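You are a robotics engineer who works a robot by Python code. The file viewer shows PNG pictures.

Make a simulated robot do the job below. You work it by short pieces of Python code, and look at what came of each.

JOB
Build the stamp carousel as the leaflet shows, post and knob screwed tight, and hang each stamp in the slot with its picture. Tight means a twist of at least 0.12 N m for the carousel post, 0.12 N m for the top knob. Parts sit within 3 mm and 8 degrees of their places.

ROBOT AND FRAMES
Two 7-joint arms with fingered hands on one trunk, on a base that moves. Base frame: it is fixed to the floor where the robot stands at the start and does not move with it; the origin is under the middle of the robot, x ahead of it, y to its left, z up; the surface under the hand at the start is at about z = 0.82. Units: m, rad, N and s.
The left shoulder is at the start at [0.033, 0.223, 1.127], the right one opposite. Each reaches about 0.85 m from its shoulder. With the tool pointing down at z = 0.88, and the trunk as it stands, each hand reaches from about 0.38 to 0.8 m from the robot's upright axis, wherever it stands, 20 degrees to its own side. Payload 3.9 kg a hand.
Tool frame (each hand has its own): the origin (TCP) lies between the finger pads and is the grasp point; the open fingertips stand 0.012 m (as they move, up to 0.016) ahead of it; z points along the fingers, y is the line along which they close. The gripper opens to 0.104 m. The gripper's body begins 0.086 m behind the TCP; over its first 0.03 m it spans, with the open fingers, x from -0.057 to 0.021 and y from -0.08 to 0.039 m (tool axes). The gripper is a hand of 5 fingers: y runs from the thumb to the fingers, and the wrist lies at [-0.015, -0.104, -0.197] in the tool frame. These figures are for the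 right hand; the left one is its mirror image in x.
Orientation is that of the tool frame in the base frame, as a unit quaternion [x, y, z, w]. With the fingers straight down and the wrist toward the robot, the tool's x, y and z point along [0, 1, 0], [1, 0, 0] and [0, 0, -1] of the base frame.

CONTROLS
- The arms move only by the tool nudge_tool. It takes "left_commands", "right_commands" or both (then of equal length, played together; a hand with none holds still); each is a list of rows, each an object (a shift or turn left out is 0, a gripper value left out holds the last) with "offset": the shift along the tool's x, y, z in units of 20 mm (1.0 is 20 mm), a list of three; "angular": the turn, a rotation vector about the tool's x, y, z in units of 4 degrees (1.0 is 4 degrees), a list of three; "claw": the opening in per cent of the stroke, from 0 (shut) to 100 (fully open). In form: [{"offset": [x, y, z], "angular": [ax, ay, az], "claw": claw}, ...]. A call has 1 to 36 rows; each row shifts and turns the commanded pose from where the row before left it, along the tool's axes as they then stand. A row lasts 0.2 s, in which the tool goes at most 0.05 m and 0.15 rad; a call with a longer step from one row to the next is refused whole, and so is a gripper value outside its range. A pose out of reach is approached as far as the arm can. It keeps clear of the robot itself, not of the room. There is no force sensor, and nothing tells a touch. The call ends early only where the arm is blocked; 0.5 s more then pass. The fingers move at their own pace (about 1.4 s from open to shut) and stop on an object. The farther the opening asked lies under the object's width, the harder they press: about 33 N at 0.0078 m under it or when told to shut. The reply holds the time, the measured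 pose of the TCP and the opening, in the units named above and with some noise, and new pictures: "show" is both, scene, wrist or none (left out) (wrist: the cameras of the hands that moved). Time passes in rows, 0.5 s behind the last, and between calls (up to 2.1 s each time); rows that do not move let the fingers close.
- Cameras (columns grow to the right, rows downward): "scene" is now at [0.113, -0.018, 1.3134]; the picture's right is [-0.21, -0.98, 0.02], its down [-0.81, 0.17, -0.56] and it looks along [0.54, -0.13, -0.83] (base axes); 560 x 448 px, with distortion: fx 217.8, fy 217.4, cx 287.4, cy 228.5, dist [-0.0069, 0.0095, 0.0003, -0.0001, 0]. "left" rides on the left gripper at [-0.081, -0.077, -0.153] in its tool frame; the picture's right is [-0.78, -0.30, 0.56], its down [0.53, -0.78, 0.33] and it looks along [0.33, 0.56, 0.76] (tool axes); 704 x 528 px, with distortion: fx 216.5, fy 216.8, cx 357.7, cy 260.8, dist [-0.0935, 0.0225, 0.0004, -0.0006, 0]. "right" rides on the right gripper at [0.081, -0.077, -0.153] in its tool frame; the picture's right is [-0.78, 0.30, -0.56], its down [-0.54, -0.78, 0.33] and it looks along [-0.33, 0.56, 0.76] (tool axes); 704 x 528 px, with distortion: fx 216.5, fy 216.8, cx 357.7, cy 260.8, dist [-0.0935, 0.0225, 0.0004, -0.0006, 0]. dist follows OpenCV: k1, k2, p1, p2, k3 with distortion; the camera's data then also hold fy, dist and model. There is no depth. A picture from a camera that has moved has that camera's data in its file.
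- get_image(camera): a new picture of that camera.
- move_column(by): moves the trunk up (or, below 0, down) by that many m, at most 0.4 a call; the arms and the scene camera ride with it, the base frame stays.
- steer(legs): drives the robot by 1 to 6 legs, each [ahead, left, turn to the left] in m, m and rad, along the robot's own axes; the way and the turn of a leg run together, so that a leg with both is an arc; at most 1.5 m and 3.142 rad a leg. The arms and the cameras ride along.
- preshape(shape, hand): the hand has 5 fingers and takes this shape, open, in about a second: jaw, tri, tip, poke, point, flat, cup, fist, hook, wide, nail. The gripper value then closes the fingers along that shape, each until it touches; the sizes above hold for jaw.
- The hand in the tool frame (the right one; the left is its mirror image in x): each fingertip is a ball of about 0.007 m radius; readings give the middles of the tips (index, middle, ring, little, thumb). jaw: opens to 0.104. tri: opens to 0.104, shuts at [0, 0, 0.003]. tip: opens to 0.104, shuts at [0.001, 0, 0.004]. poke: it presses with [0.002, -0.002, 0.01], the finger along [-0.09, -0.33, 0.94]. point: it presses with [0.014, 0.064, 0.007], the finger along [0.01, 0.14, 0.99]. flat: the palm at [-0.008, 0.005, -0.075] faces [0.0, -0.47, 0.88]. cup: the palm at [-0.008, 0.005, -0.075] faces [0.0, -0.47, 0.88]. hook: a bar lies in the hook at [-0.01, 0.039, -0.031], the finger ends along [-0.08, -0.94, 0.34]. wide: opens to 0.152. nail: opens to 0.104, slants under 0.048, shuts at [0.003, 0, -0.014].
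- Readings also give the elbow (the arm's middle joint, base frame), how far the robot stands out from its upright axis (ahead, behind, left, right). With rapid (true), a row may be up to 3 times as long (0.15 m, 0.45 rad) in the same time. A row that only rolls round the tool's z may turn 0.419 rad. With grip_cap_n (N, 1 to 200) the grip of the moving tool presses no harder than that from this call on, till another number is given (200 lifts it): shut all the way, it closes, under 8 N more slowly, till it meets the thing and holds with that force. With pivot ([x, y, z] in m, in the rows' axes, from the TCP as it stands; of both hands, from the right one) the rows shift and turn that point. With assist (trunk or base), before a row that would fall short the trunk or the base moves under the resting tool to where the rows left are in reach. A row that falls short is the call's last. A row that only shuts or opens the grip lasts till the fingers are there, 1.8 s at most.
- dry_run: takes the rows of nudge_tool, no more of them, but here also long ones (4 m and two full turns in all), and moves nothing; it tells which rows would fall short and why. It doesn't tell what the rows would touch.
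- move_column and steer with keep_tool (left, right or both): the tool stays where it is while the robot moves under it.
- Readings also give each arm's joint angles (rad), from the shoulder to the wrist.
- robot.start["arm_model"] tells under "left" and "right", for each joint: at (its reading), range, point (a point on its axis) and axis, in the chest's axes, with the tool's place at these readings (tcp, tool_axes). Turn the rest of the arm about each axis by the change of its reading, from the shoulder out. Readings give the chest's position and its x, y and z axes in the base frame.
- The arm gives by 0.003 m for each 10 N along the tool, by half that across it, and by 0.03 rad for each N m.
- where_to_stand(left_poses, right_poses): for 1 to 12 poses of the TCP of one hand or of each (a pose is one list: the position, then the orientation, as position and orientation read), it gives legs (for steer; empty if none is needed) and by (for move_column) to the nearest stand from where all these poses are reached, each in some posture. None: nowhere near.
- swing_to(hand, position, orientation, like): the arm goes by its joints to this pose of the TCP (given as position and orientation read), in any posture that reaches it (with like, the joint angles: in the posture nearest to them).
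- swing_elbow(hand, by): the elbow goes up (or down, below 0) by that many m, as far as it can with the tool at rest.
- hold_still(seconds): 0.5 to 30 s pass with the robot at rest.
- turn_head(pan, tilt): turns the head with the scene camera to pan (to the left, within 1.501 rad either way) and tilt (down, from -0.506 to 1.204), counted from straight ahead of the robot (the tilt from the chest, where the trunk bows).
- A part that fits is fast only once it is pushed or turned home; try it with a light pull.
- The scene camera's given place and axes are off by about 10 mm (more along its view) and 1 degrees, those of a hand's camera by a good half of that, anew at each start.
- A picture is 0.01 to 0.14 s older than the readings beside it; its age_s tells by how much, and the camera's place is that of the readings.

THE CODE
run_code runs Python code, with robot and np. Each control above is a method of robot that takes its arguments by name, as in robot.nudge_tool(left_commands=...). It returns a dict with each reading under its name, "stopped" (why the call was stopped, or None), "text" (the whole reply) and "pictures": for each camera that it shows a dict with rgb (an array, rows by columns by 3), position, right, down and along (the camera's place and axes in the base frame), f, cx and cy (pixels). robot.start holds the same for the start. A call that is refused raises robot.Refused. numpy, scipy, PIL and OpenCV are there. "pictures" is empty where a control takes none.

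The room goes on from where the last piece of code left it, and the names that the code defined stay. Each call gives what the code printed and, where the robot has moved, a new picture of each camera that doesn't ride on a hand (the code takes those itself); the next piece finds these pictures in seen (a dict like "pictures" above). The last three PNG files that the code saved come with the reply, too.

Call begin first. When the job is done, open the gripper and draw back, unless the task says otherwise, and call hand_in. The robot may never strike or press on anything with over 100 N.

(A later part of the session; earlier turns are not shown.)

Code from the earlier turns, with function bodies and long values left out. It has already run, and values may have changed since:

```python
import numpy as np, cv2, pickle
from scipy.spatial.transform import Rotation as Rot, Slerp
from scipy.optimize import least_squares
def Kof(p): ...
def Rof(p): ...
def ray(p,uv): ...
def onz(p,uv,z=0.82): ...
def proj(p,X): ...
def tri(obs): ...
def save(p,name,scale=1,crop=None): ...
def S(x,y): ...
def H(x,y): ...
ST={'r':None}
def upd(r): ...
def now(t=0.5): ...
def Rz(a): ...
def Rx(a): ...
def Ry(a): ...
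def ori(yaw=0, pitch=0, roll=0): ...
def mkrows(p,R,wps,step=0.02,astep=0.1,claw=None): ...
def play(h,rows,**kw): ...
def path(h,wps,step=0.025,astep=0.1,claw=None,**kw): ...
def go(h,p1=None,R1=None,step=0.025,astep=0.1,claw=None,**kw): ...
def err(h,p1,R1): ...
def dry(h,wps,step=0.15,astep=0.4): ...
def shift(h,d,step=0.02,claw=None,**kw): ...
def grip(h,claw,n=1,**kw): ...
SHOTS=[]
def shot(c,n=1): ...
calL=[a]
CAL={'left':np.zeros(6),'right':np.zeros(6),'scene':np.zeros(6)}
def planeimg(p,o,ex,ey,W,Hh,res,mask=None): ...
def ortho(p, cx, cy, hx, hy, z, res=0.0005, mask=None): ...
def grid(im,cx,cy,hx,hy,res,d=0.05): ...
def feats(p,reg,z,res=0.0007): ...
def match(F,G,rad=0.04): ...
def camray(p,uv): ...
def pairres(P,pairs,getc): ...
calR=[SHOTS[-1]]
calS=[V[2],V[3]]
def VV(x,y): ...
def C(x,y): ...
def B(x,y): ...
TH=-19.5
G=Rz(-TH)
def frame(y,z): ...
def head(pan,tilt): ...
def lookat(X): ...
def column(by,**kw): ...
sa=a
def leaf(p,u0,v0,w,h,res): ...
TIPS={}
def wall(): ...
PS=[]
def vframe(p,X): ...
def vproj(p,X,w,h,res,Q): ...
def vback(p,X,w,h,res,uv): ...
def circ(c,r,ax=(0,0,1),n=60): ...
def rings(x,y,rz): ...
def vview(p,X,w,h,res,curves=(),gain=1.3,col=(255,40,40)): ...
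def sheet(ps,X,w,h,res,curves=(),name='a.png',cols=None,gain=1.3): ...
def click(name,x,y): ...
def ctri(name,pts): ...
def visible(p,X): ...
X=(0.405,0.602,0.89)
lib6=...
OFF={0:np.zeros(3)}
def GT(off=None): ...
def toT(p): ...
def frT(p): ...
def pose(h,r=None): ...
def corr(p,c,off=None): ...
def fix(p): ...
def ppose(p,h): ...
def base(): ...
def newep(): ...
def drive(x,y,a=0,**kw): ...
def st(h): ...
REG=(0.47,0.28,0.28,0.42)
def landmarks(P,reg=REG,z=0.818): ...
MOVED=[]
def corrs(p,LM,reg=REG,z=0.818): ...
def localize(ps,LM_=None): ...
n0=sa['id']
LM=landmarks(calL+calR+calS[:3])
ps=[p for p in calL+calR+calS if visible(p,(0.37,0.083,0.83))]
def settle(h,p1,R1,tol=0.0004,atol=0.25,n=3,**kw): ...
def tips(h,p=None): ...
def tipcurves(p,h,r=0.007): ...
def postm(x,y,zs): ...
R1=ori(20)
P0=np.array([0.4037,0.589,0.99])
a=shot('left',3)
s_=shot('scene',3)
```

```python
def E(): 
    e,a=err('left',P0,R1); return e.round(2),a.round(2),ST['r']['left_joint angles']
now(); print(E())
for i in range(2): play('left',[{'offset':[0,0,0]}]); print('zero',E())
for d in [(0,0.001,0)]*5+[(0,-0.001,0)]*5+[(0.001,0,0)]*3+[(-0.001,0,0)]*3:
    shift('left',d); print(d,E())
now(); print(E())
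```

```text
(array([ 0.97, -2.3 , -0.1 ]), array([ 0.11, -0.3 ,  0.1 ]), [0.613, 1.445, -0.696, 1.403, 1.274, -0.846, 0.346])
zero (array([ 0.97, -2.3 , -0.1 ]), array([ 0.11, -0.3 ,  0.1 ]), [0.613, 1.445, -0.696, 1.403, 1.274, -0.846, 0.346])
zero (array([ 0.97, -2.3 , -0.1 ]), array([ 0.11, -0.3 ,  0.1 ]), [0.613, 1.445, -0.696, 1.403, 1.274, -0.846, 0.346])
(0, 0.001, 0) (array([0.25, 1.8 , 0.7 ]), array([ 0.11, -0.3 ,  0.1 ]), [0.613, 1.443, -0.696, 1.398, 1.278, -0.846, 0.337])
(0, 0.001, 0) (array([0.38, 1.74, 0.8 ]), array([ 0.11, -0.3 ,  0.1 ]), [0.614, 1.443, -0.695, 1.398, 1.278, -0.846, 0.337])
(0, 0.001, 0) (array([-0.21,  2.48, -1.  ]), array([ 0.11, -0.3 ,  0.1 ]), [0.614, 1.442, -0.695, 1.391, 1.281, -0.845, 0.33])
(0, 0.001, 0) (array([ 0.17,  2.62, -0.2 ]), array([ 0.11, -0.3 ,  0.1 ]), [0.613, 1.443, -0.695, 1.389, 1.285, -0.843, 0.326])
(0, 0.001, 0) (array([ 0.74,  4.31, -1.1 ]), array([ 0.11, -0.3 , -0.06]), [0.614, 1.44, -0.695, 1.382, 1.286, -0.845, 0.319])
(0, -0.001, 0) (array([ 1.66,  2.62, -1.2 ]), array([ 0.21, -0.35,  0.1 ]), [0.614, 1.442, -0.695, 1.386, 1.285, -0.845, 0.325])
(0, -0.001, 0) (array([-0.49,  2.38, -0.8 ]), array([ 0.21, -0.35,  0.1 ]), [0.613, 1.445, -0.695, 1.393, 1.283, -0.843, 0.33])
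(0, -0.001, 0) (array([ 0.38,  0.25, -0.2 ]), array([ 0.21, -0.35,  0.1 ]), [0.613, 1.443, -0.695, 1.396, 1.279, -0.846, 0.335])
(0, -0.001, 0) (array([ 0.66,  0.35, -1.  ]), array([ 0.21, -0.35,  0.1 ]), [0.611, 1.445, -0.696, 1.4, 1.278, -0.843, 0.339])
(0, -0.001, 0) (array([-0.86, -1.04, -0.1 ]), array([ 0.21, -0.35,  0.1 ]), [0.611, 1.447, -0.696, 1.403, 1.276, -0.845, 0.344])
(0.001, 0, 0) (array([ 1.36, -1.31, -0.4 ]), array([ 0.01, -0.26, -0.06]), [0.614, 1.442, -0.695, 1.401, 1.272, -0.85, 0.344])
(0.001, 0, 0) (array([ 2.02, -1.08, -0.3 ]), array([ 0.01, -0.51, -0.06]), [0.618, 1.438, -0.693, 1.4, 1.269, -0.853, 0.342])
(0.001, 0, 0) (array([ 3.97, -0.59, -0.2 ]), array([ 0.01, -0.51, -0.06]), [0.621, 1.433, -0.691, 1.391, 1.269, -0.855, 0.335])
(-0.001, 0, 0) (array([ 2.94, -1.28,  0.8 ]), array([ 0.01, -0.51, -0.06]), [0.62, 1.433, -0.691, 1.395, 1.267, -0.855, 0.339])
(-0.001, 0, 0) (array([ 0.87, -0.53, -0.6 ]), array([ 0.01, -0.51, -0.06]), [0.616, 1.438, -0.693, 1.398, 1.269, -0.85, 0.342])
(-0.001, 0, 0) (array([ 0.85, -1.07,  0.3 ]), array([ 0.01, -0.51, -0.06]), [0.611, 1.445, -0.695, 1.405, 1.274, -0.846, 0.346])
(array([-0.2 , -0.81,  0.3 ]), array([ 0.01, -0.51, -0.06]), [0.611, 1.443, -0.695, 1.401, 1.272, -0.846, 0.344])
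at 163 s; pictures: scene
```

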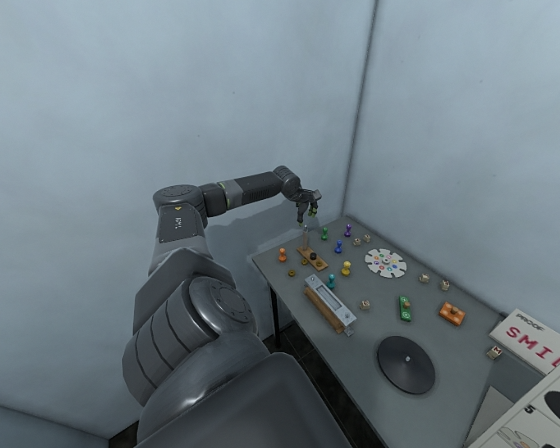

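```python
lib7=r'''
def meas(h,r=None):
    r=r or ST['r']; A,t=GT()
    return A@np.array(r[h+'_position'],float)+t,A@Rot.from_quat(r[h+'_orientation']).as_matrix()
EST={}
SP,SR=0.0007,0.003
def reset(h=None):
    for k in ([h] if h else ['left','right']):
        p,R=meas(k); EST[k]=dict(p=p,R=R,Pp=SP**2,Pr=SR**2,lp=p,lR=R)
def pose(h,r=None): return EST[h]['p'].copy(),EST[h]['R'].copy()
def advance(h,rows,pivot=None):
    e=EST[h]; d=0;a=0
    for row in rows:
        o=np.array(row.get('offset',[0,0,0]),float)*0.02; w=np.radians(np.array(row.get('angular',[0,0,0]),float)*4)
        e['p']=e['p']+e['R']@o; e['R']=e['R']@Rot.from_rotvec(w).as_matrix(); d+=np.linalg.norm(o); a+=np.linalg.norm(w)
    e['Pp']+=(0.004*d)**2+(0.0008*a)**2+0.00004**2; e['Pr']+=(0.01*d)**2+(0.004*a)**2+0.0001**2
def innov(h):
    p,R=meas(h); e=EST[h]; return ((p-e['p'])*1000).round(1),np.degrees(Rot.from_matrix(R@e['R'].T).as_rotvec()).round(2)
def fuse(h):
    p,R=meas(h); e=EST[h]
    if np.linalg.norm(p-e['p'])>0.004: print('large innovation',h,innov(h)); return
    if np.linalg.norm(p-e['lp'])>0.00035:
        k=e['Pp']/(e['Pp']+SP**2); e['p']=e['p']+k*(p-e['p']); e['Pp']*=1-k; e['lp']=p
    if Rot.from_matrix(R@e['lR'].T).magnitude()>0.0025:
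        k=e['Pr']/(e['Pr']+SR**2); e['R']=Rot.from_rotvec(k*Rot.from_matrix(R@e['R'].T).as_rotvec()).as_matrix()@e['R']; e['Pr']*=1-k; e['lR']=R
class Halt(Exception): pass
def play(h,rows,free=True,**kw):
    for i in range(0,len(rows),36):
        r=upd(robot.nudge_tool(**{h+'_commands':rows[i:i+36]},**kw))
        if r['stopped']:
            reset(h); st(h); raise Halt(r['stopped'])
        advance(h,rows[i:i+36])
    if free: fuse(h)
    return r
def grip(h,claw,n=1,**kw): return play(h,[{'claw':float(claw)}]*n,free=False,**kw)
def dither(h,n=3,d=0.0015,a=0.6):
    p0,R0=pose(h)
    for i in range(n):
        s=1 if i%2 else -1
        go(h,p0+np.array([0,0,d]),Rz(s*a)@R0); go(h,p0,R0)
    go(h,p0,R0,free=False)
def to(h,p1,R1=None,n=2,**kw):
    R1=pose(h)[1] if R1 is None else R1
    go(h,p1,R1,**kw); go(h,p1,R1,free=False)
    if n: dither(h,n)
    go(h,p1,R1,free=False)
_drive=drive; _column=column
def drive(x,y,a=0,**kw):
    b=base(); d=Rz(-b[2])@np.array([x-b[0],y-b[1],0]); legs=[]
    if np.linalg.norm(d)>0.004: legs.append([float(d[0]),float(d[1]),0.0])
    if abs(a-b[2])>0.4: legs.append([0.0,0.0,float(np.radians(a-b[2]))])
    if legs:
        r=upd(robot.steer(legs=legs,**kw))
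        if r['stopped']: print('STOPPED',r['stopped'])
        now(); reset()
    print('base',base(),'out',ST['r']['stands out'])
def column(by,**kw):
    _column(by,**kw); now(); reset()
def shape(h,s): upd(robot.preshape(shape=s,hand=h))
def fix(p):
    p.setdefault('ep',ST['ep'])
    if 'tcp' in p:
        pp,R=p['tcp']; m,Rm=MOUNT[p['cam']]; c=CAL[p['cam']]; Rc=R@Rm
        p['position']=pp+R@m+Rc@c[:3]; p['right'],p['down'],p['along']=(Rc@Rot.from_rotvec(c[3:6]).as_matrix()).T
    else: p.update(corr(p,CAL[p['cam']]))
    return p
def shot(c,n=3,est=True):
    ims=[]
    for i in range(n):
        p=robot.get_image(camera=c)['pictures'][c]; ims.append(p['rgb'].astype(np.float32))
    p=dict(p); p['rgb']=np.clip(np.mean(ims,0)+.5,0,255).astype(np.uint8)
    p['cam']=c; p['raw']={k:np.array(p[k]) for k in ['position','right','down','along']}
    p['rd']={k:v for k,v in ST['r'].items() if k not in('pictures','text')}
    p['hands']={h:pose(h) for h in ('left','right')}
    if c!='scene' and est: p['tcp']=pose(c)
    p['id']=len(SHOTS); SHOTS.append(p)
    return fix(p)
_ppose=ppose
def ppose(p,h): return p['hands'][h] if 'hands' in p else _ppose(p,h)
'''
MOUNT={}
for h in ('left','right'):
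    ms=[];Rs=[]
    for p in SHOTS:
        if p['cam']==h:
            r=p['rd'];R=Rot.from_quat(r[h+'_orientation']).as_matrix()
            ms.append(R.T@(p['raw']['position']-r[h+'_position'])); Rs.append(R.T@Rof(p['raw']))
    RR=Rot.from_matrix(Rs); MOUNT[h]=(np.median(ms,0),RR.mean().as_matrix())
    print(h,np.median(ms,0),np.std(ms,0),np.std((RR*RR.mean().inv()).as_rotvec(),0))
open('lib7.py','w').write(lib7); exec(lib7)
reset(); to('left',P0,R1,n=4); print(innov('left'),np.sqrt(EST['left']['Pp']))
a=shot('left')
sheet([a],(0.4037,0.589,0.93),0.06,0.10,0.0001,postm(0.4037,0.589,0.9305)+tipcurves(a,'left'))
```

```text
left [-0.0815 -0.0765 -0.1522] [0.0009 0.0009 0.0007] [0.0011 0.0013 0.0014]
right [ 0.0817 -0.0762 -0.1523] [0.0007 0.0006 0.0012] [0.0012 0.002  0.0009]
(array([ 0.6,  0.3, -0.4]), array([ 0.01, -0.26,  0.02])) 0.00023871786923360203
at 170 s; pictures: scene, a.png
```

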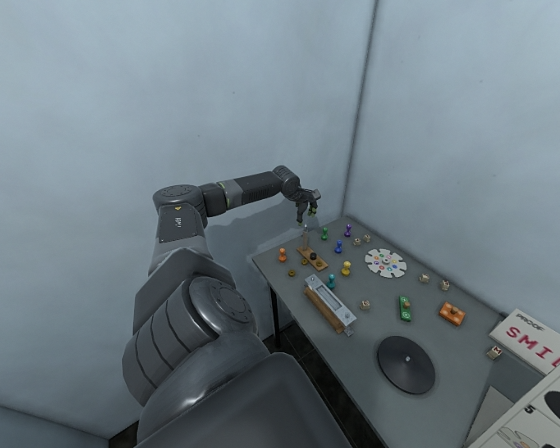

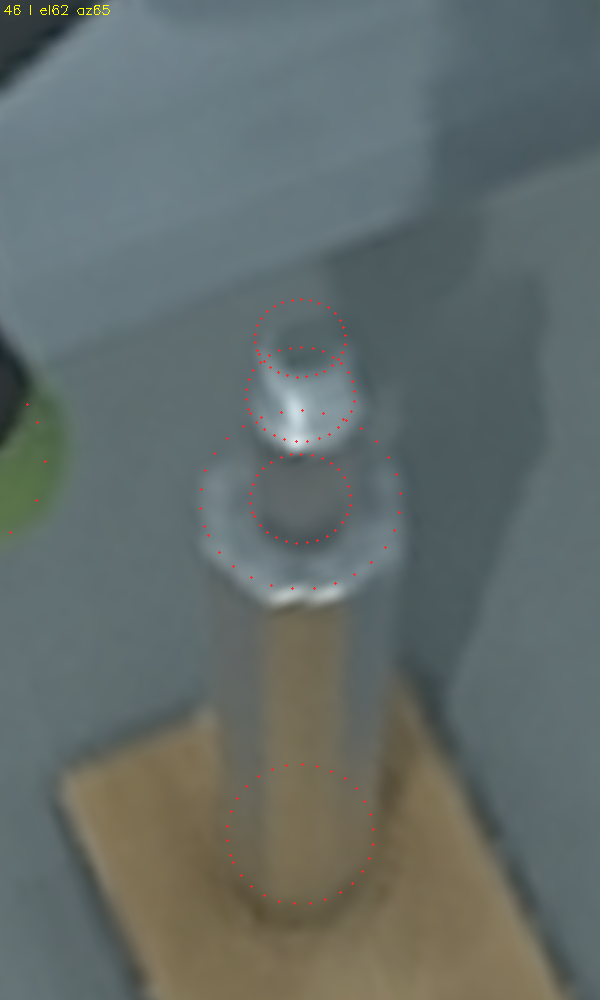

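```python
PP=np.array([0.4034,0.5881])
g=[a]
to('left',np.r_[PP,0.955],R1,n=1); g.append(shot('left'))
to('left',np.r_[PP,0.920],R1,n=2,step=0.01); g.append(shot('left')); print(innov('left'))
sheet(g,np.r_[PP,0.93],0.06,0.09,0.0001,postm(*PP,0.9300)+tipcurves(g[-1],'left'))
```

```text
(array([-0.6,  0.2,  0. ]), array([ 0.36, -0.04,  0.1 ]))
at 177 s; pictures: scene, a.png
```

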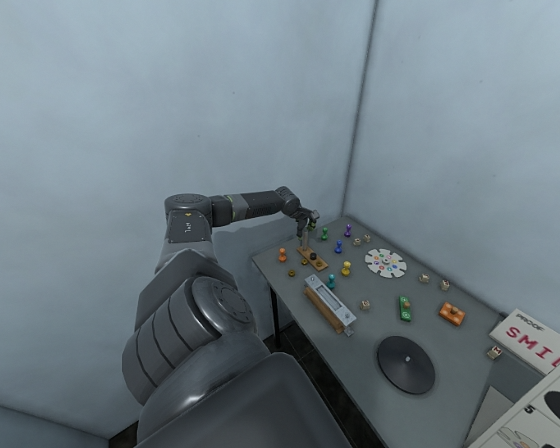

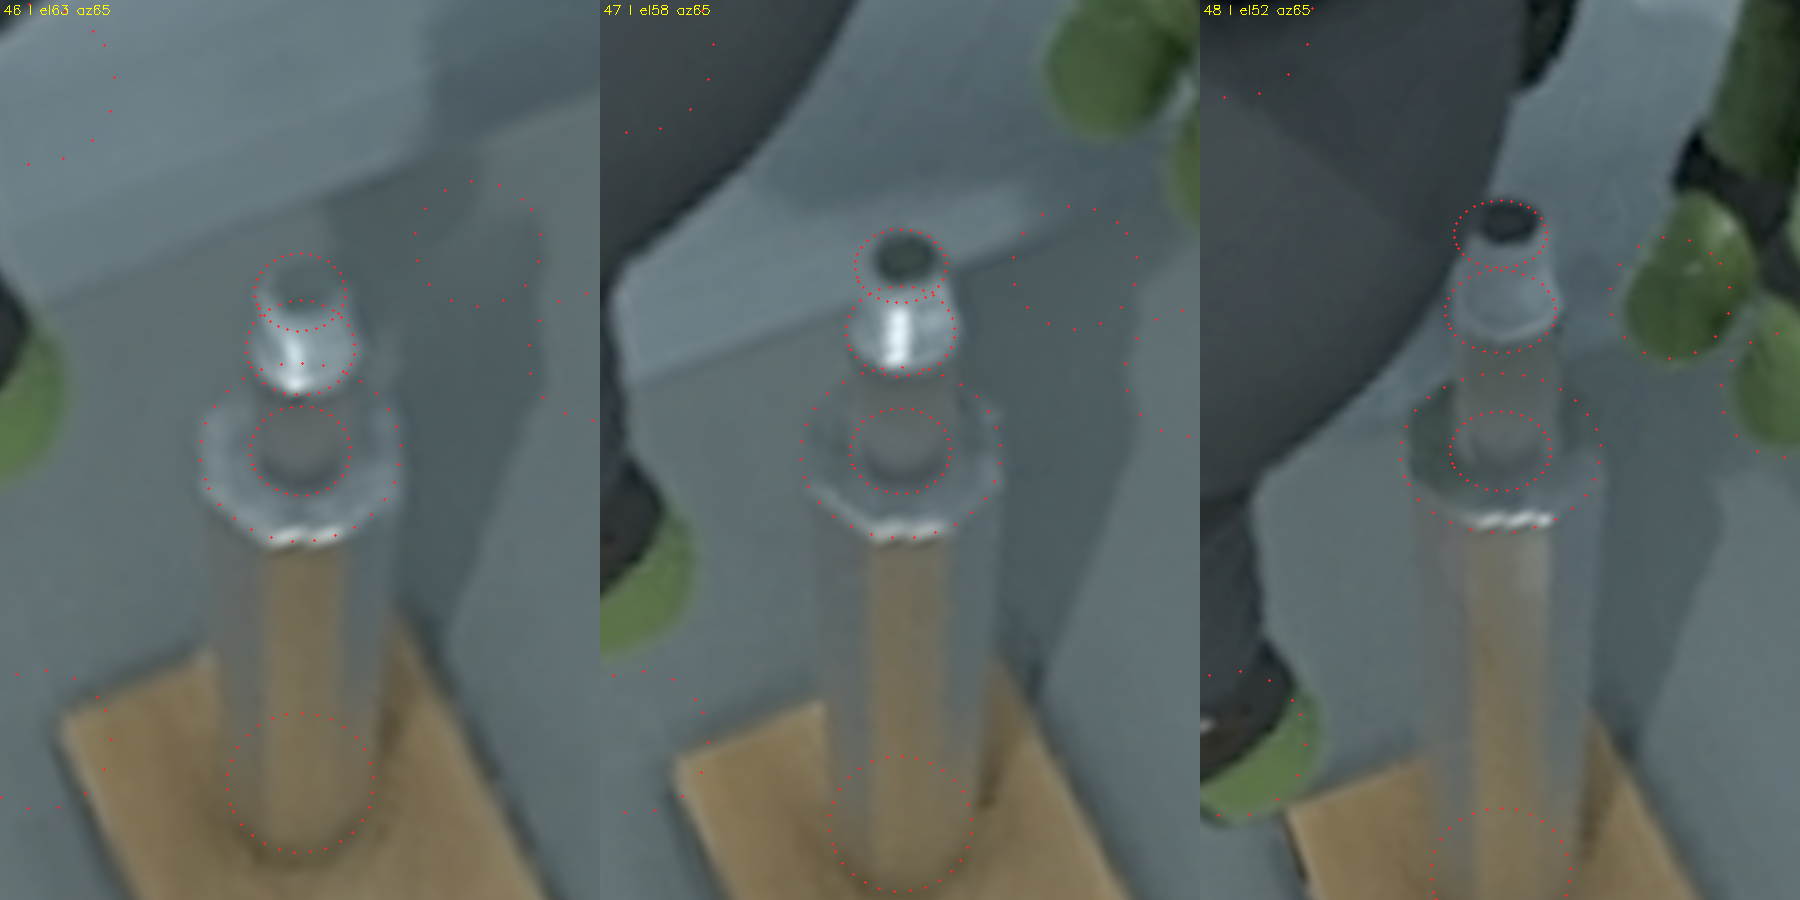

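```python
def ft(h): print(ST['r'][h+'_gripper_width'],(np.array(ST['r'][h+'_fingertips'])[[0,1,4]]*1000).round(1).tolist(),innov(h))
shift('left',(0.0006,0.0,0),free=False)
grip('left',28); ft('left'); g=[shot('left')]
grip('left',0,grip_cap_n=5); now(); ft('left'); g.append(shot('left'))
grip('left',0,grip_cap_n=18); now(); ft('left'); g.append(shot('left'))
PP=np.array([0.4041,0.5882])
sheet(g,np.r_[PP,0.91],0.06,0.11,0.00011,postm(*PP,0.9305))
```

```text
0.029 [[-9.1, 20.5, 4.0], [8.8, 20.9, 2.5], [-0.3, -19.4, 1.8]] (array([-0.2, -0.3, -0.5]), array([0.26, 0.01, 0.1 ]))
0.0123 [[-8.6, 12.2, 4.9], [9.5, 13.2, 3.7], [0.4, -17.0, 2.8]] (array([ 0. , -0.2, -0.2]), array([0.26, 0.01, 0.1 ]))
0.009 [[-9.8, 11.6, 5.5], [8.8, 12.5, 3.5], [-0.6, -16.0, 2.8]] (array([ 0. , -0.1, -0.1]), array([0.26, 0.01, 0.1 ]))
at 182 s; pictures: scene, a.png
```

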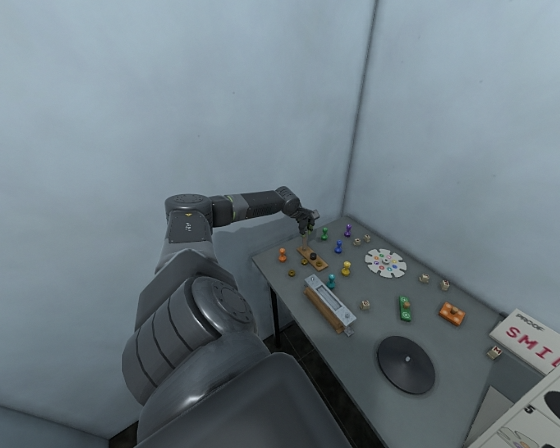

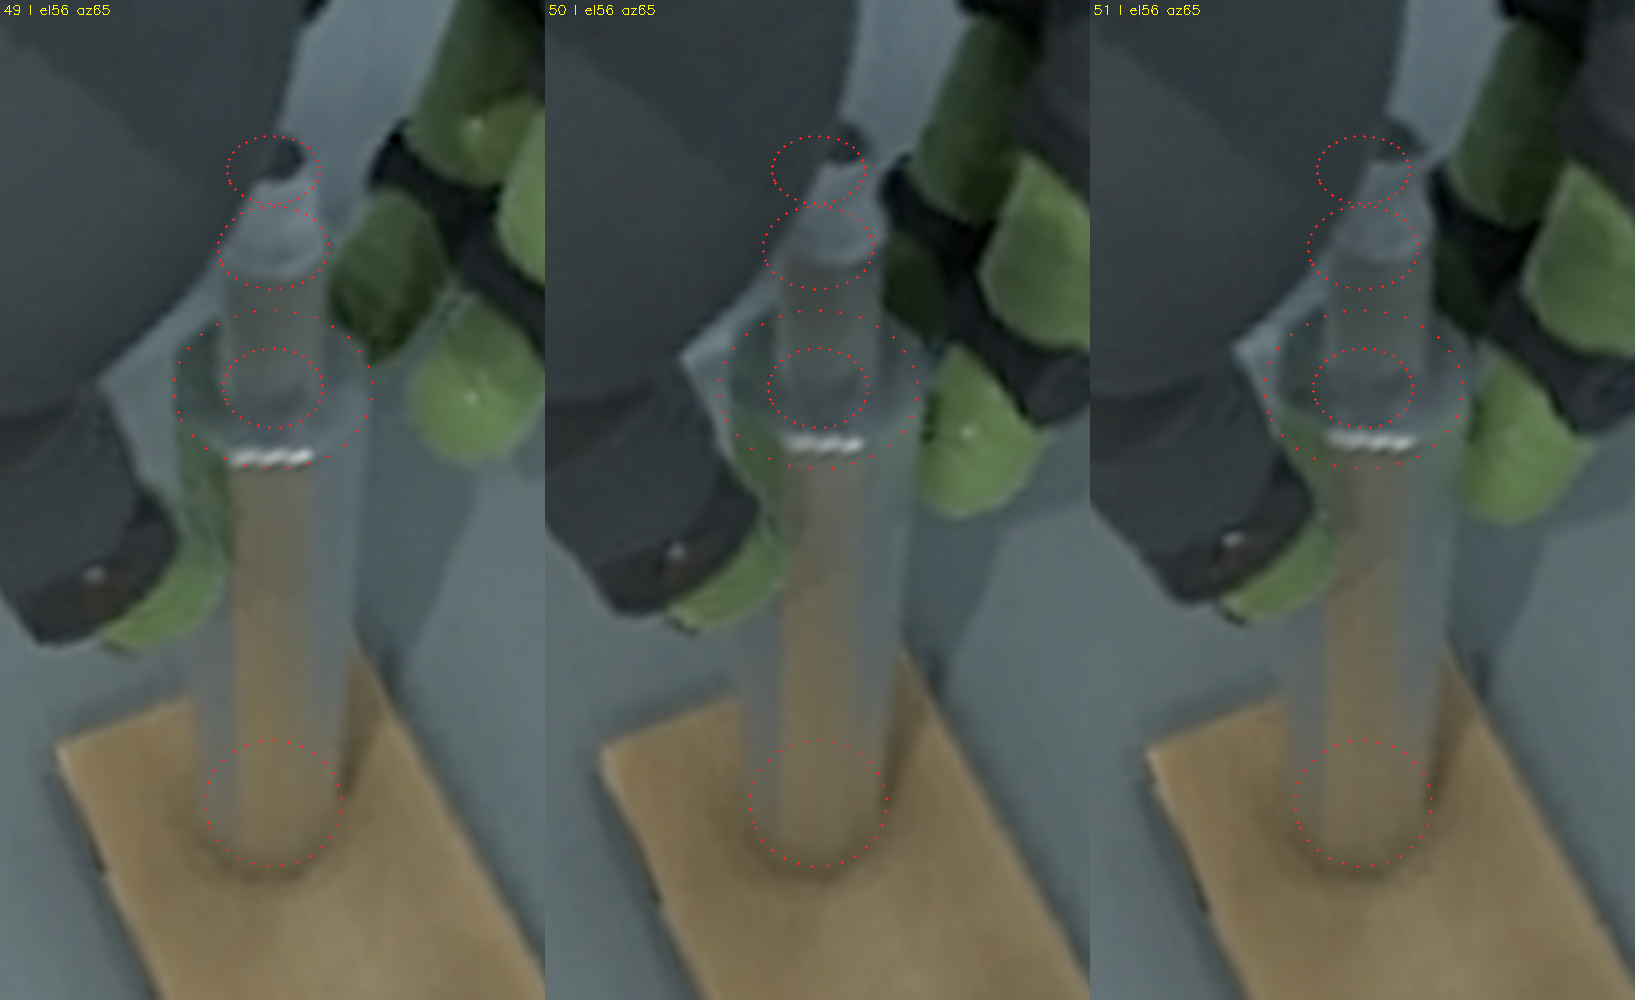

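```python
p,R=pose('left'); go('left',p-R[:,1]*0.001,R,free=False)
shift('left',(0,0,0.008),step=0.002,free=False); g=[shot('left')]; ft('left')
shift('left',(0,0,0.03),step=0.005); g.append(shot('left')); ft('left')
sheet(g,np.r_[PP,0.88],0.12,0.16,0.0002,postm(*PP,0.9305))
```

```text
0.0098 [[-8.5, 11.4, 5.2], [9.0, 13.0, 2.9], [-0.6, -16.0, 2.8]] (array([-0.4, -0.1,  1.1]), array([0.26, 0.01, 0.1 ]))
0.0095 [[-7.5, 12.1, 5.5], [9.0, 13.0, 2.9], [0.2, -14.5, 2.9]] (array([-0.6, -0.1, -0.4]), array([0.26, 0.01, 0.1 ]))
at 186 s; pictures: scene, a.png
```

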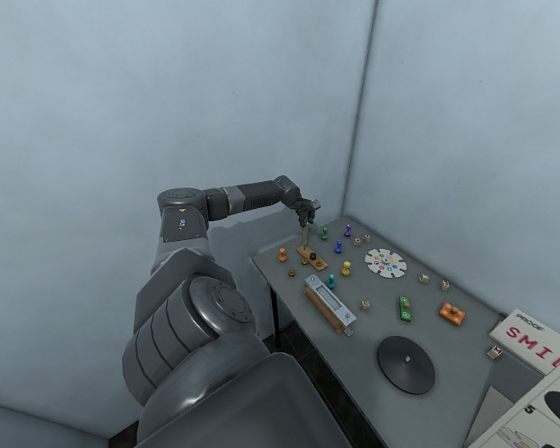

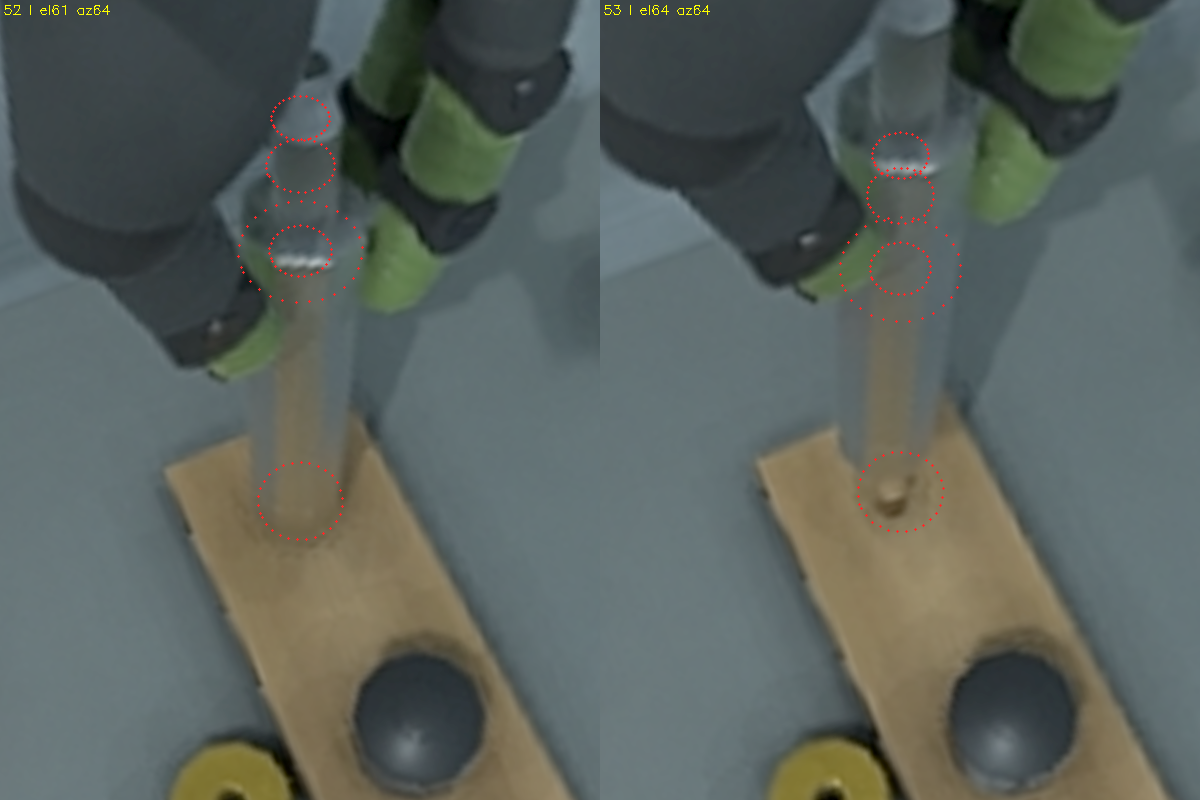

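```python
go('left',(0.404,0.588,1.03),R1)
go('left',(0.40,0.30,1.03),ori(0),step=0.02); st('left'); ft('left')
lib8=r'''
AM=robot.start['arm_model']
def fk(h,q):
    m=AM[h]; R=np.eye(3); t=np.zeros(3); pts=[];axs=[]
    for i in range(7):
        a=np.array(m['axis'][i]); c=np.array(m['point'][i])
        pts.append(R@c+t); axs.append(R@a)
        Q=Rot.from_rotvec(a/np.linalg.norm(a)*(q[i]-m['at'][i])).as_matrix()
        t=R@(c-Q@c)+t; R=R@Q
    return R@m['tcp']+t,R@np.array(m['tool_axes']).T,np.array(pts),np.array(axs)
def chest():
    A,t=GT(); return toT(ST['r']['chest position']),A@np.array(ST['r']['chest axes']).T
def ikpath(h,q,poses,ch=None,margin=0.05):
    c,Rc=ch or chest(); lo,hi=np.array(AM[h]['range']).T; out=[]; q=np.array(q,float); mid=(lo+hi)/2
    for p,R in poses:
        pc=Rc.T@(np.array(p)-c); Rt=Rc.T@R
        for it in range(25):
            p0,R0,pts,ax=fk(h,q); e=np.r_[pc-p0,0.2*Rot.from_matrix(Rt@R0.T).as_rotvec()]
            if np.linalg.norm(e)<2e-4 and it>1: break
            J=np.vstack([np.cross(ax,p0-pts).T,0.2*ax.T]); Ji=J.T@np.linalg.inv(J@J.T+1e-5*np.eye(6))
            u=(q-mid)/(hi-lo)*2; dq=Ji@e+(np.eye(7)-Ji@J)@(-0.3*u**7)*(it<15)
            q=np.clip(q+np.clip(dq,-.2,.2),lo+margin,hi-margin)
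        out.append((np.linalg.norm(e)<1e-3,q.copy(),pts@Rc.T+c))
    return out
'''
open('lib8.py','w').write(lib8); exec(lib8)
c,Rc=chest(); q=ST['r']['left_joint angles']; f=fk('left',q); print(Rc@f[0]+c,c)
BASE=np.array([0.3676,0.089])
for s in (1,-1):
    print(dry('left',[(np.r_[BASE,0.96],ori(0))]+[(np.r_[BASE,0.96],ori(s*a)) for a in range(10,190,10)],step=1,astep=1))
```

```text
left p [0.4006 0.3011 1.0296] y [ 1.      0.0008 -0.0031] z [-0.0031 -0.0005 -1.    ] w 0.0095 
  q [0.803, 1.218, -0.747, 2.063, 0.969, -1.272, 0.744] elbow [0.0565 0.4979 1.1785]
0.0095 [[-7.4, 11.2, 4.9], [9.0, 13.0, 2.9], [1.6, -14.9, 3.1]] (array([ 0.2,  0.4, -0.1]), array([-0.02,  0.14,  0.03]))
[0.3996 0.3015 1.032 ] [-0.0768 -0.0292  1.2534]
left hand would fall short: row 11, 12, 13, 14, 15, 16, 17, 18, 19 (row 11: joint 6, 7 at its end (1 is at the shoulder); short by 0.001 m and 0.07 rad; another posture of the arm reaches the last pose; with assist the robot looks for a place from which the rows are in reach)
left fingertips at the last pose, as now bent (base frame): [[0.368, -0.027, 0.955], [0.361, -0.043, 0.956], [0.372, -0.064, 1.025], [0.368, -0.075, 1.03], [0.389, -0.044, 0.957]]
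every row is in reach
left fingertips at the last pose, as now bent (base frame): [[0.368, -0.027, 0.955], [0.361, -0.043, 0.956], [0.372, -0.064, 1.025], [0.368, -0.075, 1.03], [0.389, -0.044, 0.957]]
at 191 s; pictures: scene
```

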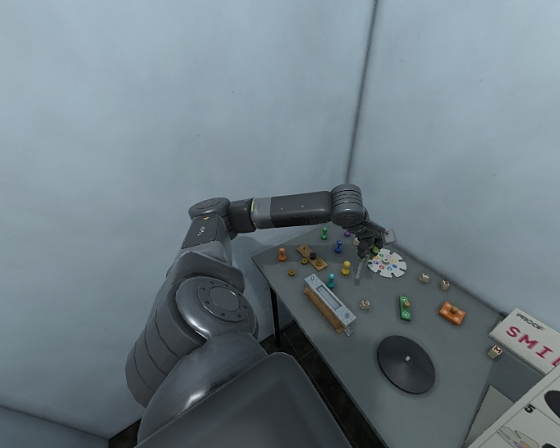

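```python
drive(-0.13,0.0,0); st('left'); st('right')
RH=ori(30,25)
wp=[((0.30,-0.15,1.20),ori(10,0)),((0.29,-0.02,1.08),ori(25,10)),((0.29,0.01,0.95),RH),((0.30,0.02,0.88),RH)]
print(dry('right',wp+[((0.333,0.045,0.83),RH)],step=0.05))
o=ikpath('right',ST['r']['right_joint angles'],[(np.array(w[0]),w[1]) for w in wp])
for ok,q,pts in o: print(ok,q.round(2),'elbow',pts[3],'wrist',pts[5])
for s in (1,-1):
    print(dry('left',[(np.r_[BASE,0.94],ori(0))]+[(np.r_[BASE,0.94],ori(s*a)) for a in range(10,190,10)],step=1,astep=1)[:200])
```

```text
base [-0.1253 -0.0018  0.4795] out [0.614, 0.321, 0.603, 0.551]
left p [0.3226 0.3304 1.03  ] y [ 1.      0.0014 -0.0056] z [-0.0056 -0.001  -1.    ] w 0.0095 
  q [0.805, 1.216, -0.747, 2.063, 0.969, -1.274, 0.744] elbow [-0.019   0.5267  1.1761]
right p [ 0.4131 -0.3006  1.2207] y [1.     0.0086 0.    ] z [ 0.  0. -1.] w 0.1035 
  q [1.595, 0.93, -1.066, 1.623, -1.927, 1.569, -2.543] elbow [ 0.0979 -0.4738  1.267 ]
right hand would fall short: row 10, 11, 12, 13, 14, 15 (row 10: joint 5 at its end (1 is at the shoulder); short by 0.006 m and 0.017 rad; another posture of the arm reaches the last pose; with assist the robot looks for a place from which the rows are in reach)
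right fingertips at the last pose, as now bent (base frame): [[0.38, -0.051, 0.852], [0.385, -0.068, 0.851], [0.386, -0.085, 0.855], [0.379, -0.101, 0.871], [0.277, -0.076, 0.803]]
True [ 1.65  0.83 -1.15  2.1  -1.86  1.65 -2.11] elbow [ 0.1193 -0.4508  1.2805] wrist [ 0.1997 -0.183   1.3973]
True [ 1.47  0.61 -1.45  2.22 -2.37  1.35 -1.92] elbow [ 0.1635 -0.3931  1.2268] wrist [ 0.1721 -0.0915  1.2562]
False [ 1.03  0.61 -1.59  2.18 -2.81  1.12 -1.81] elbow [ 0.1242 -0.3943  1.1101] wrist [ 0.1366 -0.0919  1.0943]
False [ 0.71  0.55 -1.39  2.02 -2.81  0.99 -1.98] elbow [ 0.0785 -0.3768  1.0389] wrist [ 0.1444 -0.081   1.0341]
left hand would fall short: row 16, 17, 18, 19 (row 16: joint 3, 7 at its end (1 is at the shoulder); short by 0.002 m and 0.209 rad; another posture of the arm reaches the last pose; with assist the 
every row is in reach
left fingertips at the last pose, as now bent (base frame): [[0.368, -0.026, 0.935], [0.362, -0.042, 0.936], [0.372, -0.062, 1.005], [0.368, -0.074, 1.01], [0.39, -0.043, 0.937]]
at 193 s; pictures: scene
```

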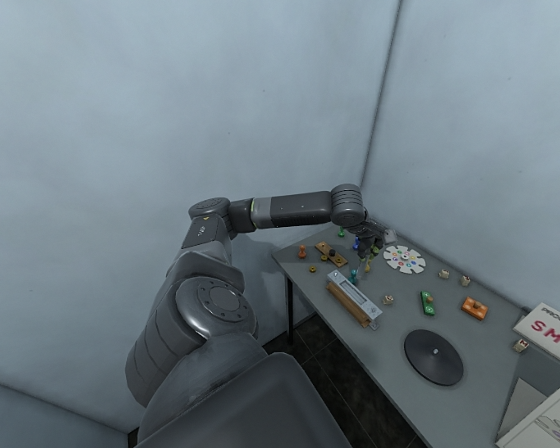

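```python
def swing(h,p,R,like=None):
    A,t=GT(); kw=dict(hand=h,position=[float(v) for v in frT(p)],orientation=[float(v) for v in Rot.from_matrix(A.T@R).as_quat()])
    if like is not None: kw['like']=[float(v) for v in like]
    r=upd(robot.swing_to(**kw))
    if r['stopped']: print('STOPPED',r['stopped'])
    now(); reset(h); st(h)
grip('right',20)
go('right',(0.40,-0.28,1.28),ori(10,20)); st('right')
q=np.array(ST['r']['right_joint angles']); like=q.copy(); like[4]+=np.pi; like[5]*=-1; like[6]+=np.pi
try: swing('right',(0.40,-0.28,1.28),ori(10,20),like)
except robot.Refused as e: print('refused',e)
ft('left'); print(innov('left'))
head(-0.2,0.8)
```

```text
right p [ 0.4001 -0.2799  1.2802] y [0.9251 0.1633 0.3428] z [ 0.3372  0.0617 -0.9394] w 0.021 
  q [1.56, 1.072, -0.956, 1.866, -1.957, 1.316, -2.564] elbow [ 0.0597 -0.4993  1.262 ]
right p [ 0.4003 -0.2813  1.2797] y [0.9256 0.1641 0.341 ] z [ 0.3357  0.0601 -0.9401] w 0.021 
  q [1.621, 1.093, -1.045, 1.866, 1.204, -1.278, 0.592] elbow [ 0.0565 -0.5054  1.2755]
0.0095 [[-9.3, 11.2, 4.7], [8.9, 13.7, 3.3], [1.5, -15.4, 2.1]] (array([ 0.2, -0.3, -0.1]), array([0., 0., 0.]))
(array([ 0.2, -0.3, -0.1]), array([0., 0., 0.]))
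at 204 s; pictures: scene
```

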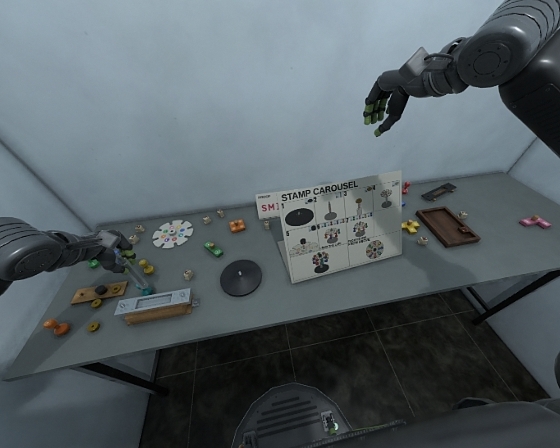

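```python
grip('right',0,grip_cap_n=10)
wp=[((0.30,-0.12,1.20),ori(15,10)),((0.29,0.0,1.08),ori(25,15)),((0.29,0.01,0.95),RH),((0.30,0.02,0.88),RH)]
t=dry('right',wp+[((0.333,0.045,0.83),RH)],step=0.05); print(t)
if t.startswith('every'):
    RS=[]
    for w in wp:
        go('right',*w); st('right')
        if w[0][2]<1.1: dither('right',2); RS.append(shot('right'))
    lookat(np.r_[BASE,0.85]); s_=shot('scene')
    save(RS[-1],'b.png',1.5)
    def basem(x,y): return rings(x,y,[(0.004,0.8435),(0.004,0.8565),(0.012,0.8435),(0.073,0.818)])
    sheet(RS+[s_],np.r_[BASE,0.83],0.17,0.12,0.0002,basem(*BASE),cols=2,gain=1.8)
```

```text
every row is in reach
right fingertips at the last pose, as now bent (base frame): [[0.335, -0.059, 0.828], [0.337, -0.076, 0.829], [0.338, -0.092, 0.832], [0.337, -0.108, 0.844], [0.326, -0.067, 0.825]]
right p [ 0.2995 -0.1184  1.1999] y [0.9517 0.2531 0.1736] z [ 0.1682  0.0431 -0.9848] w 0.0 
  q [1.625, 0.827, -1.171, 2.227, 1.126, -1.539, 1.091] elbow [ 0.1213 -0.4504  1.2772]
right p [0.2898 0.0006 1.0797] y [0.8755 0.4078 0.2591] z [ 0.2354  0.1084 -0.9658] w 0.0 
  q [1.398, 0.564, -1.426, 2.251, 0.623, -1.398, 1.262] elbow [ 0.1683 -0.3812  1.2053]
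right p [0.2896 0.0106 0.9502] y [0.785  0.4532 0.4223] z [ 0.3657  0.2113 -0.9064] w 0.0 
  q [1.049, 0.614, -1.628, 2.155, -0.031, -1.089, 1.363] elbow [ 0.1241 -0.3958  1.11  ]
right p [0.2996 0.0201 0.8801] y [0.7846 0.4533 0.4229] z [ 0.3662  0.2115 -0.9062] w 0.0 
  q [0.923, 0.555, -1.658, 1.965, -0.204, -0.972, 1.426] elbow [ 0.1152 -0.3763  1.0755]
at 221 s; pictures: scene, b.png, a.png
```

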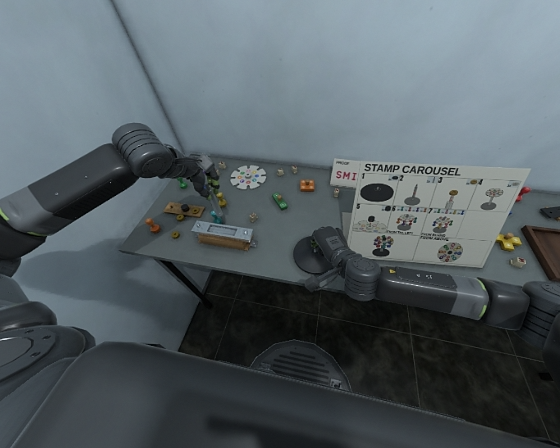

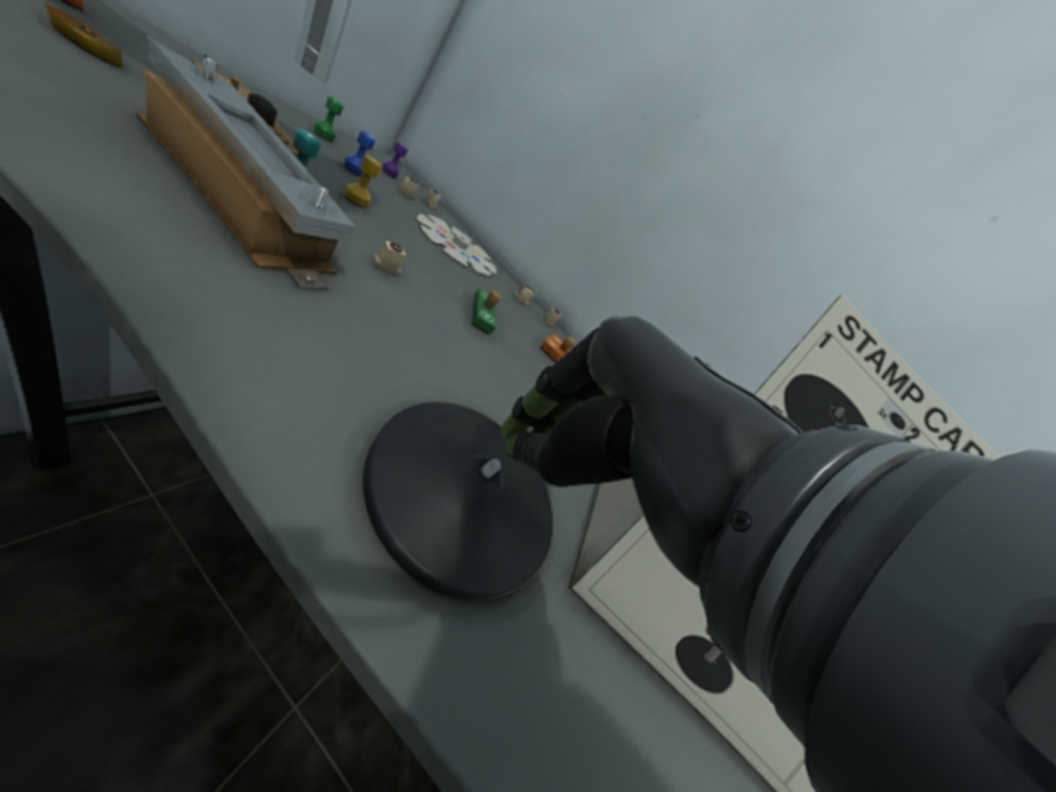

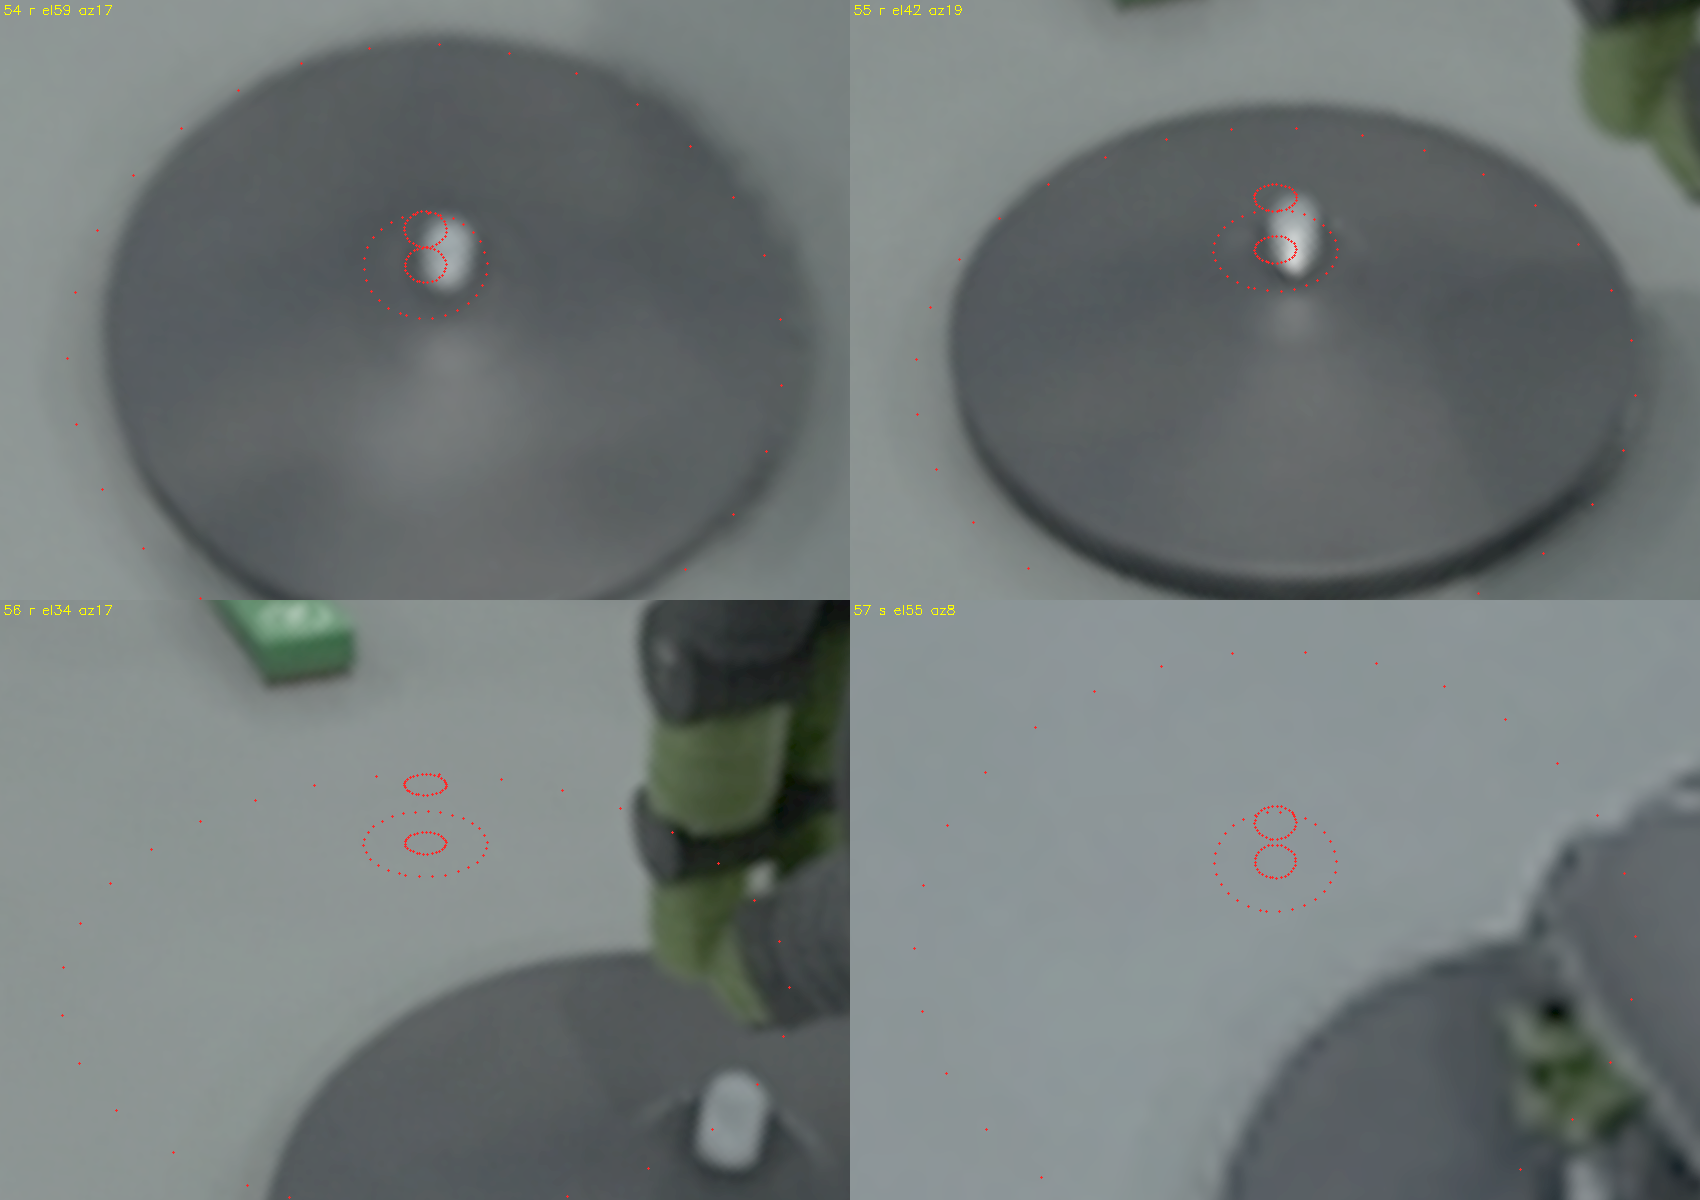

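```python
print(ST['r']['text']); print(base())
print(innov('right'),innov('left'))
reg=(0.47,0.15,0.3,0.45)
A=[grid(ortho(p,*reg,0.818,0.001)[0],*reg,0.001,0.1) for p in (calS[2],s_,RS[1],RS[2])]
save(np.vstack([np.hstack(A[:2]),np.hstack(A[2:])]),'a.png')
```

```text
time_s: 221.0
left_position: [0.415, 0.208, 1.0297]
left_orientation: [0.817, 0.577, -0.002, -0.002]
left_gripper_width: 0.0084
left_shape: tri
left_fingertips: [[-0.013, 0.0085, 0.0039], [0.008, 0.0117, 0.0036], [0.0243, -0.0041, -0.0654], [0.0371, -0.0055, -0.0705], [-0.0028, -0.0155, 0.0032]]
left_joint angles: [0.812, 1.218, -0.752, 2.065, 0.97, -1.276, 0.745]
left_elbow: [0.1556, 0.5044, 1.1764]
right_position: [0.2886, -0.0788, 0.8811]
right_orientation: [0.624, 0.75, 0.169, 0.139]
right_gripper_width: 0.0
right_shape: jaw
right_fingertips: [[0.0057, 0.0062, 0.0039], [-0.0114, 0.0046, 0.0027], [-0.0264, 0.0039, -0.0002], [-0.0431, 0.0065, -0.0122], [-0.0001, -0.001, 0.0023]]
right_joint angles: [0.92, 0.559, -1.653, 1.965, -0.204, -0.963, 1.428]
right_elbow: [-0.0187, -0.3918, 1.0757]
trunk travel left (down, up): [-0.367, 0.025]
robot x, y, heading: [-0.1189, 0.0426, -0.334]
stands out: [0.505, 0.322, 0.604, 0.442]
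chest position: [-0.1455, 0.0544, 1.2522]
chest axes: [[0.9442, -0.3295, -0.0039], [0.3295, 0.9442, -0.0013], [0.0041, -0.0001, 1.0]]
head pan, tilt: [0.188, 0.937]
[-0.1253 -0.0018  0.4795]
(array([-0.3,  0.6,  1. ]), array([ 0.25, -0.16,  0.11])) (array([-0.5,  2.9, -0.3]), array([0., 0., 0.]))
at 221 s; pictures: a.png
```

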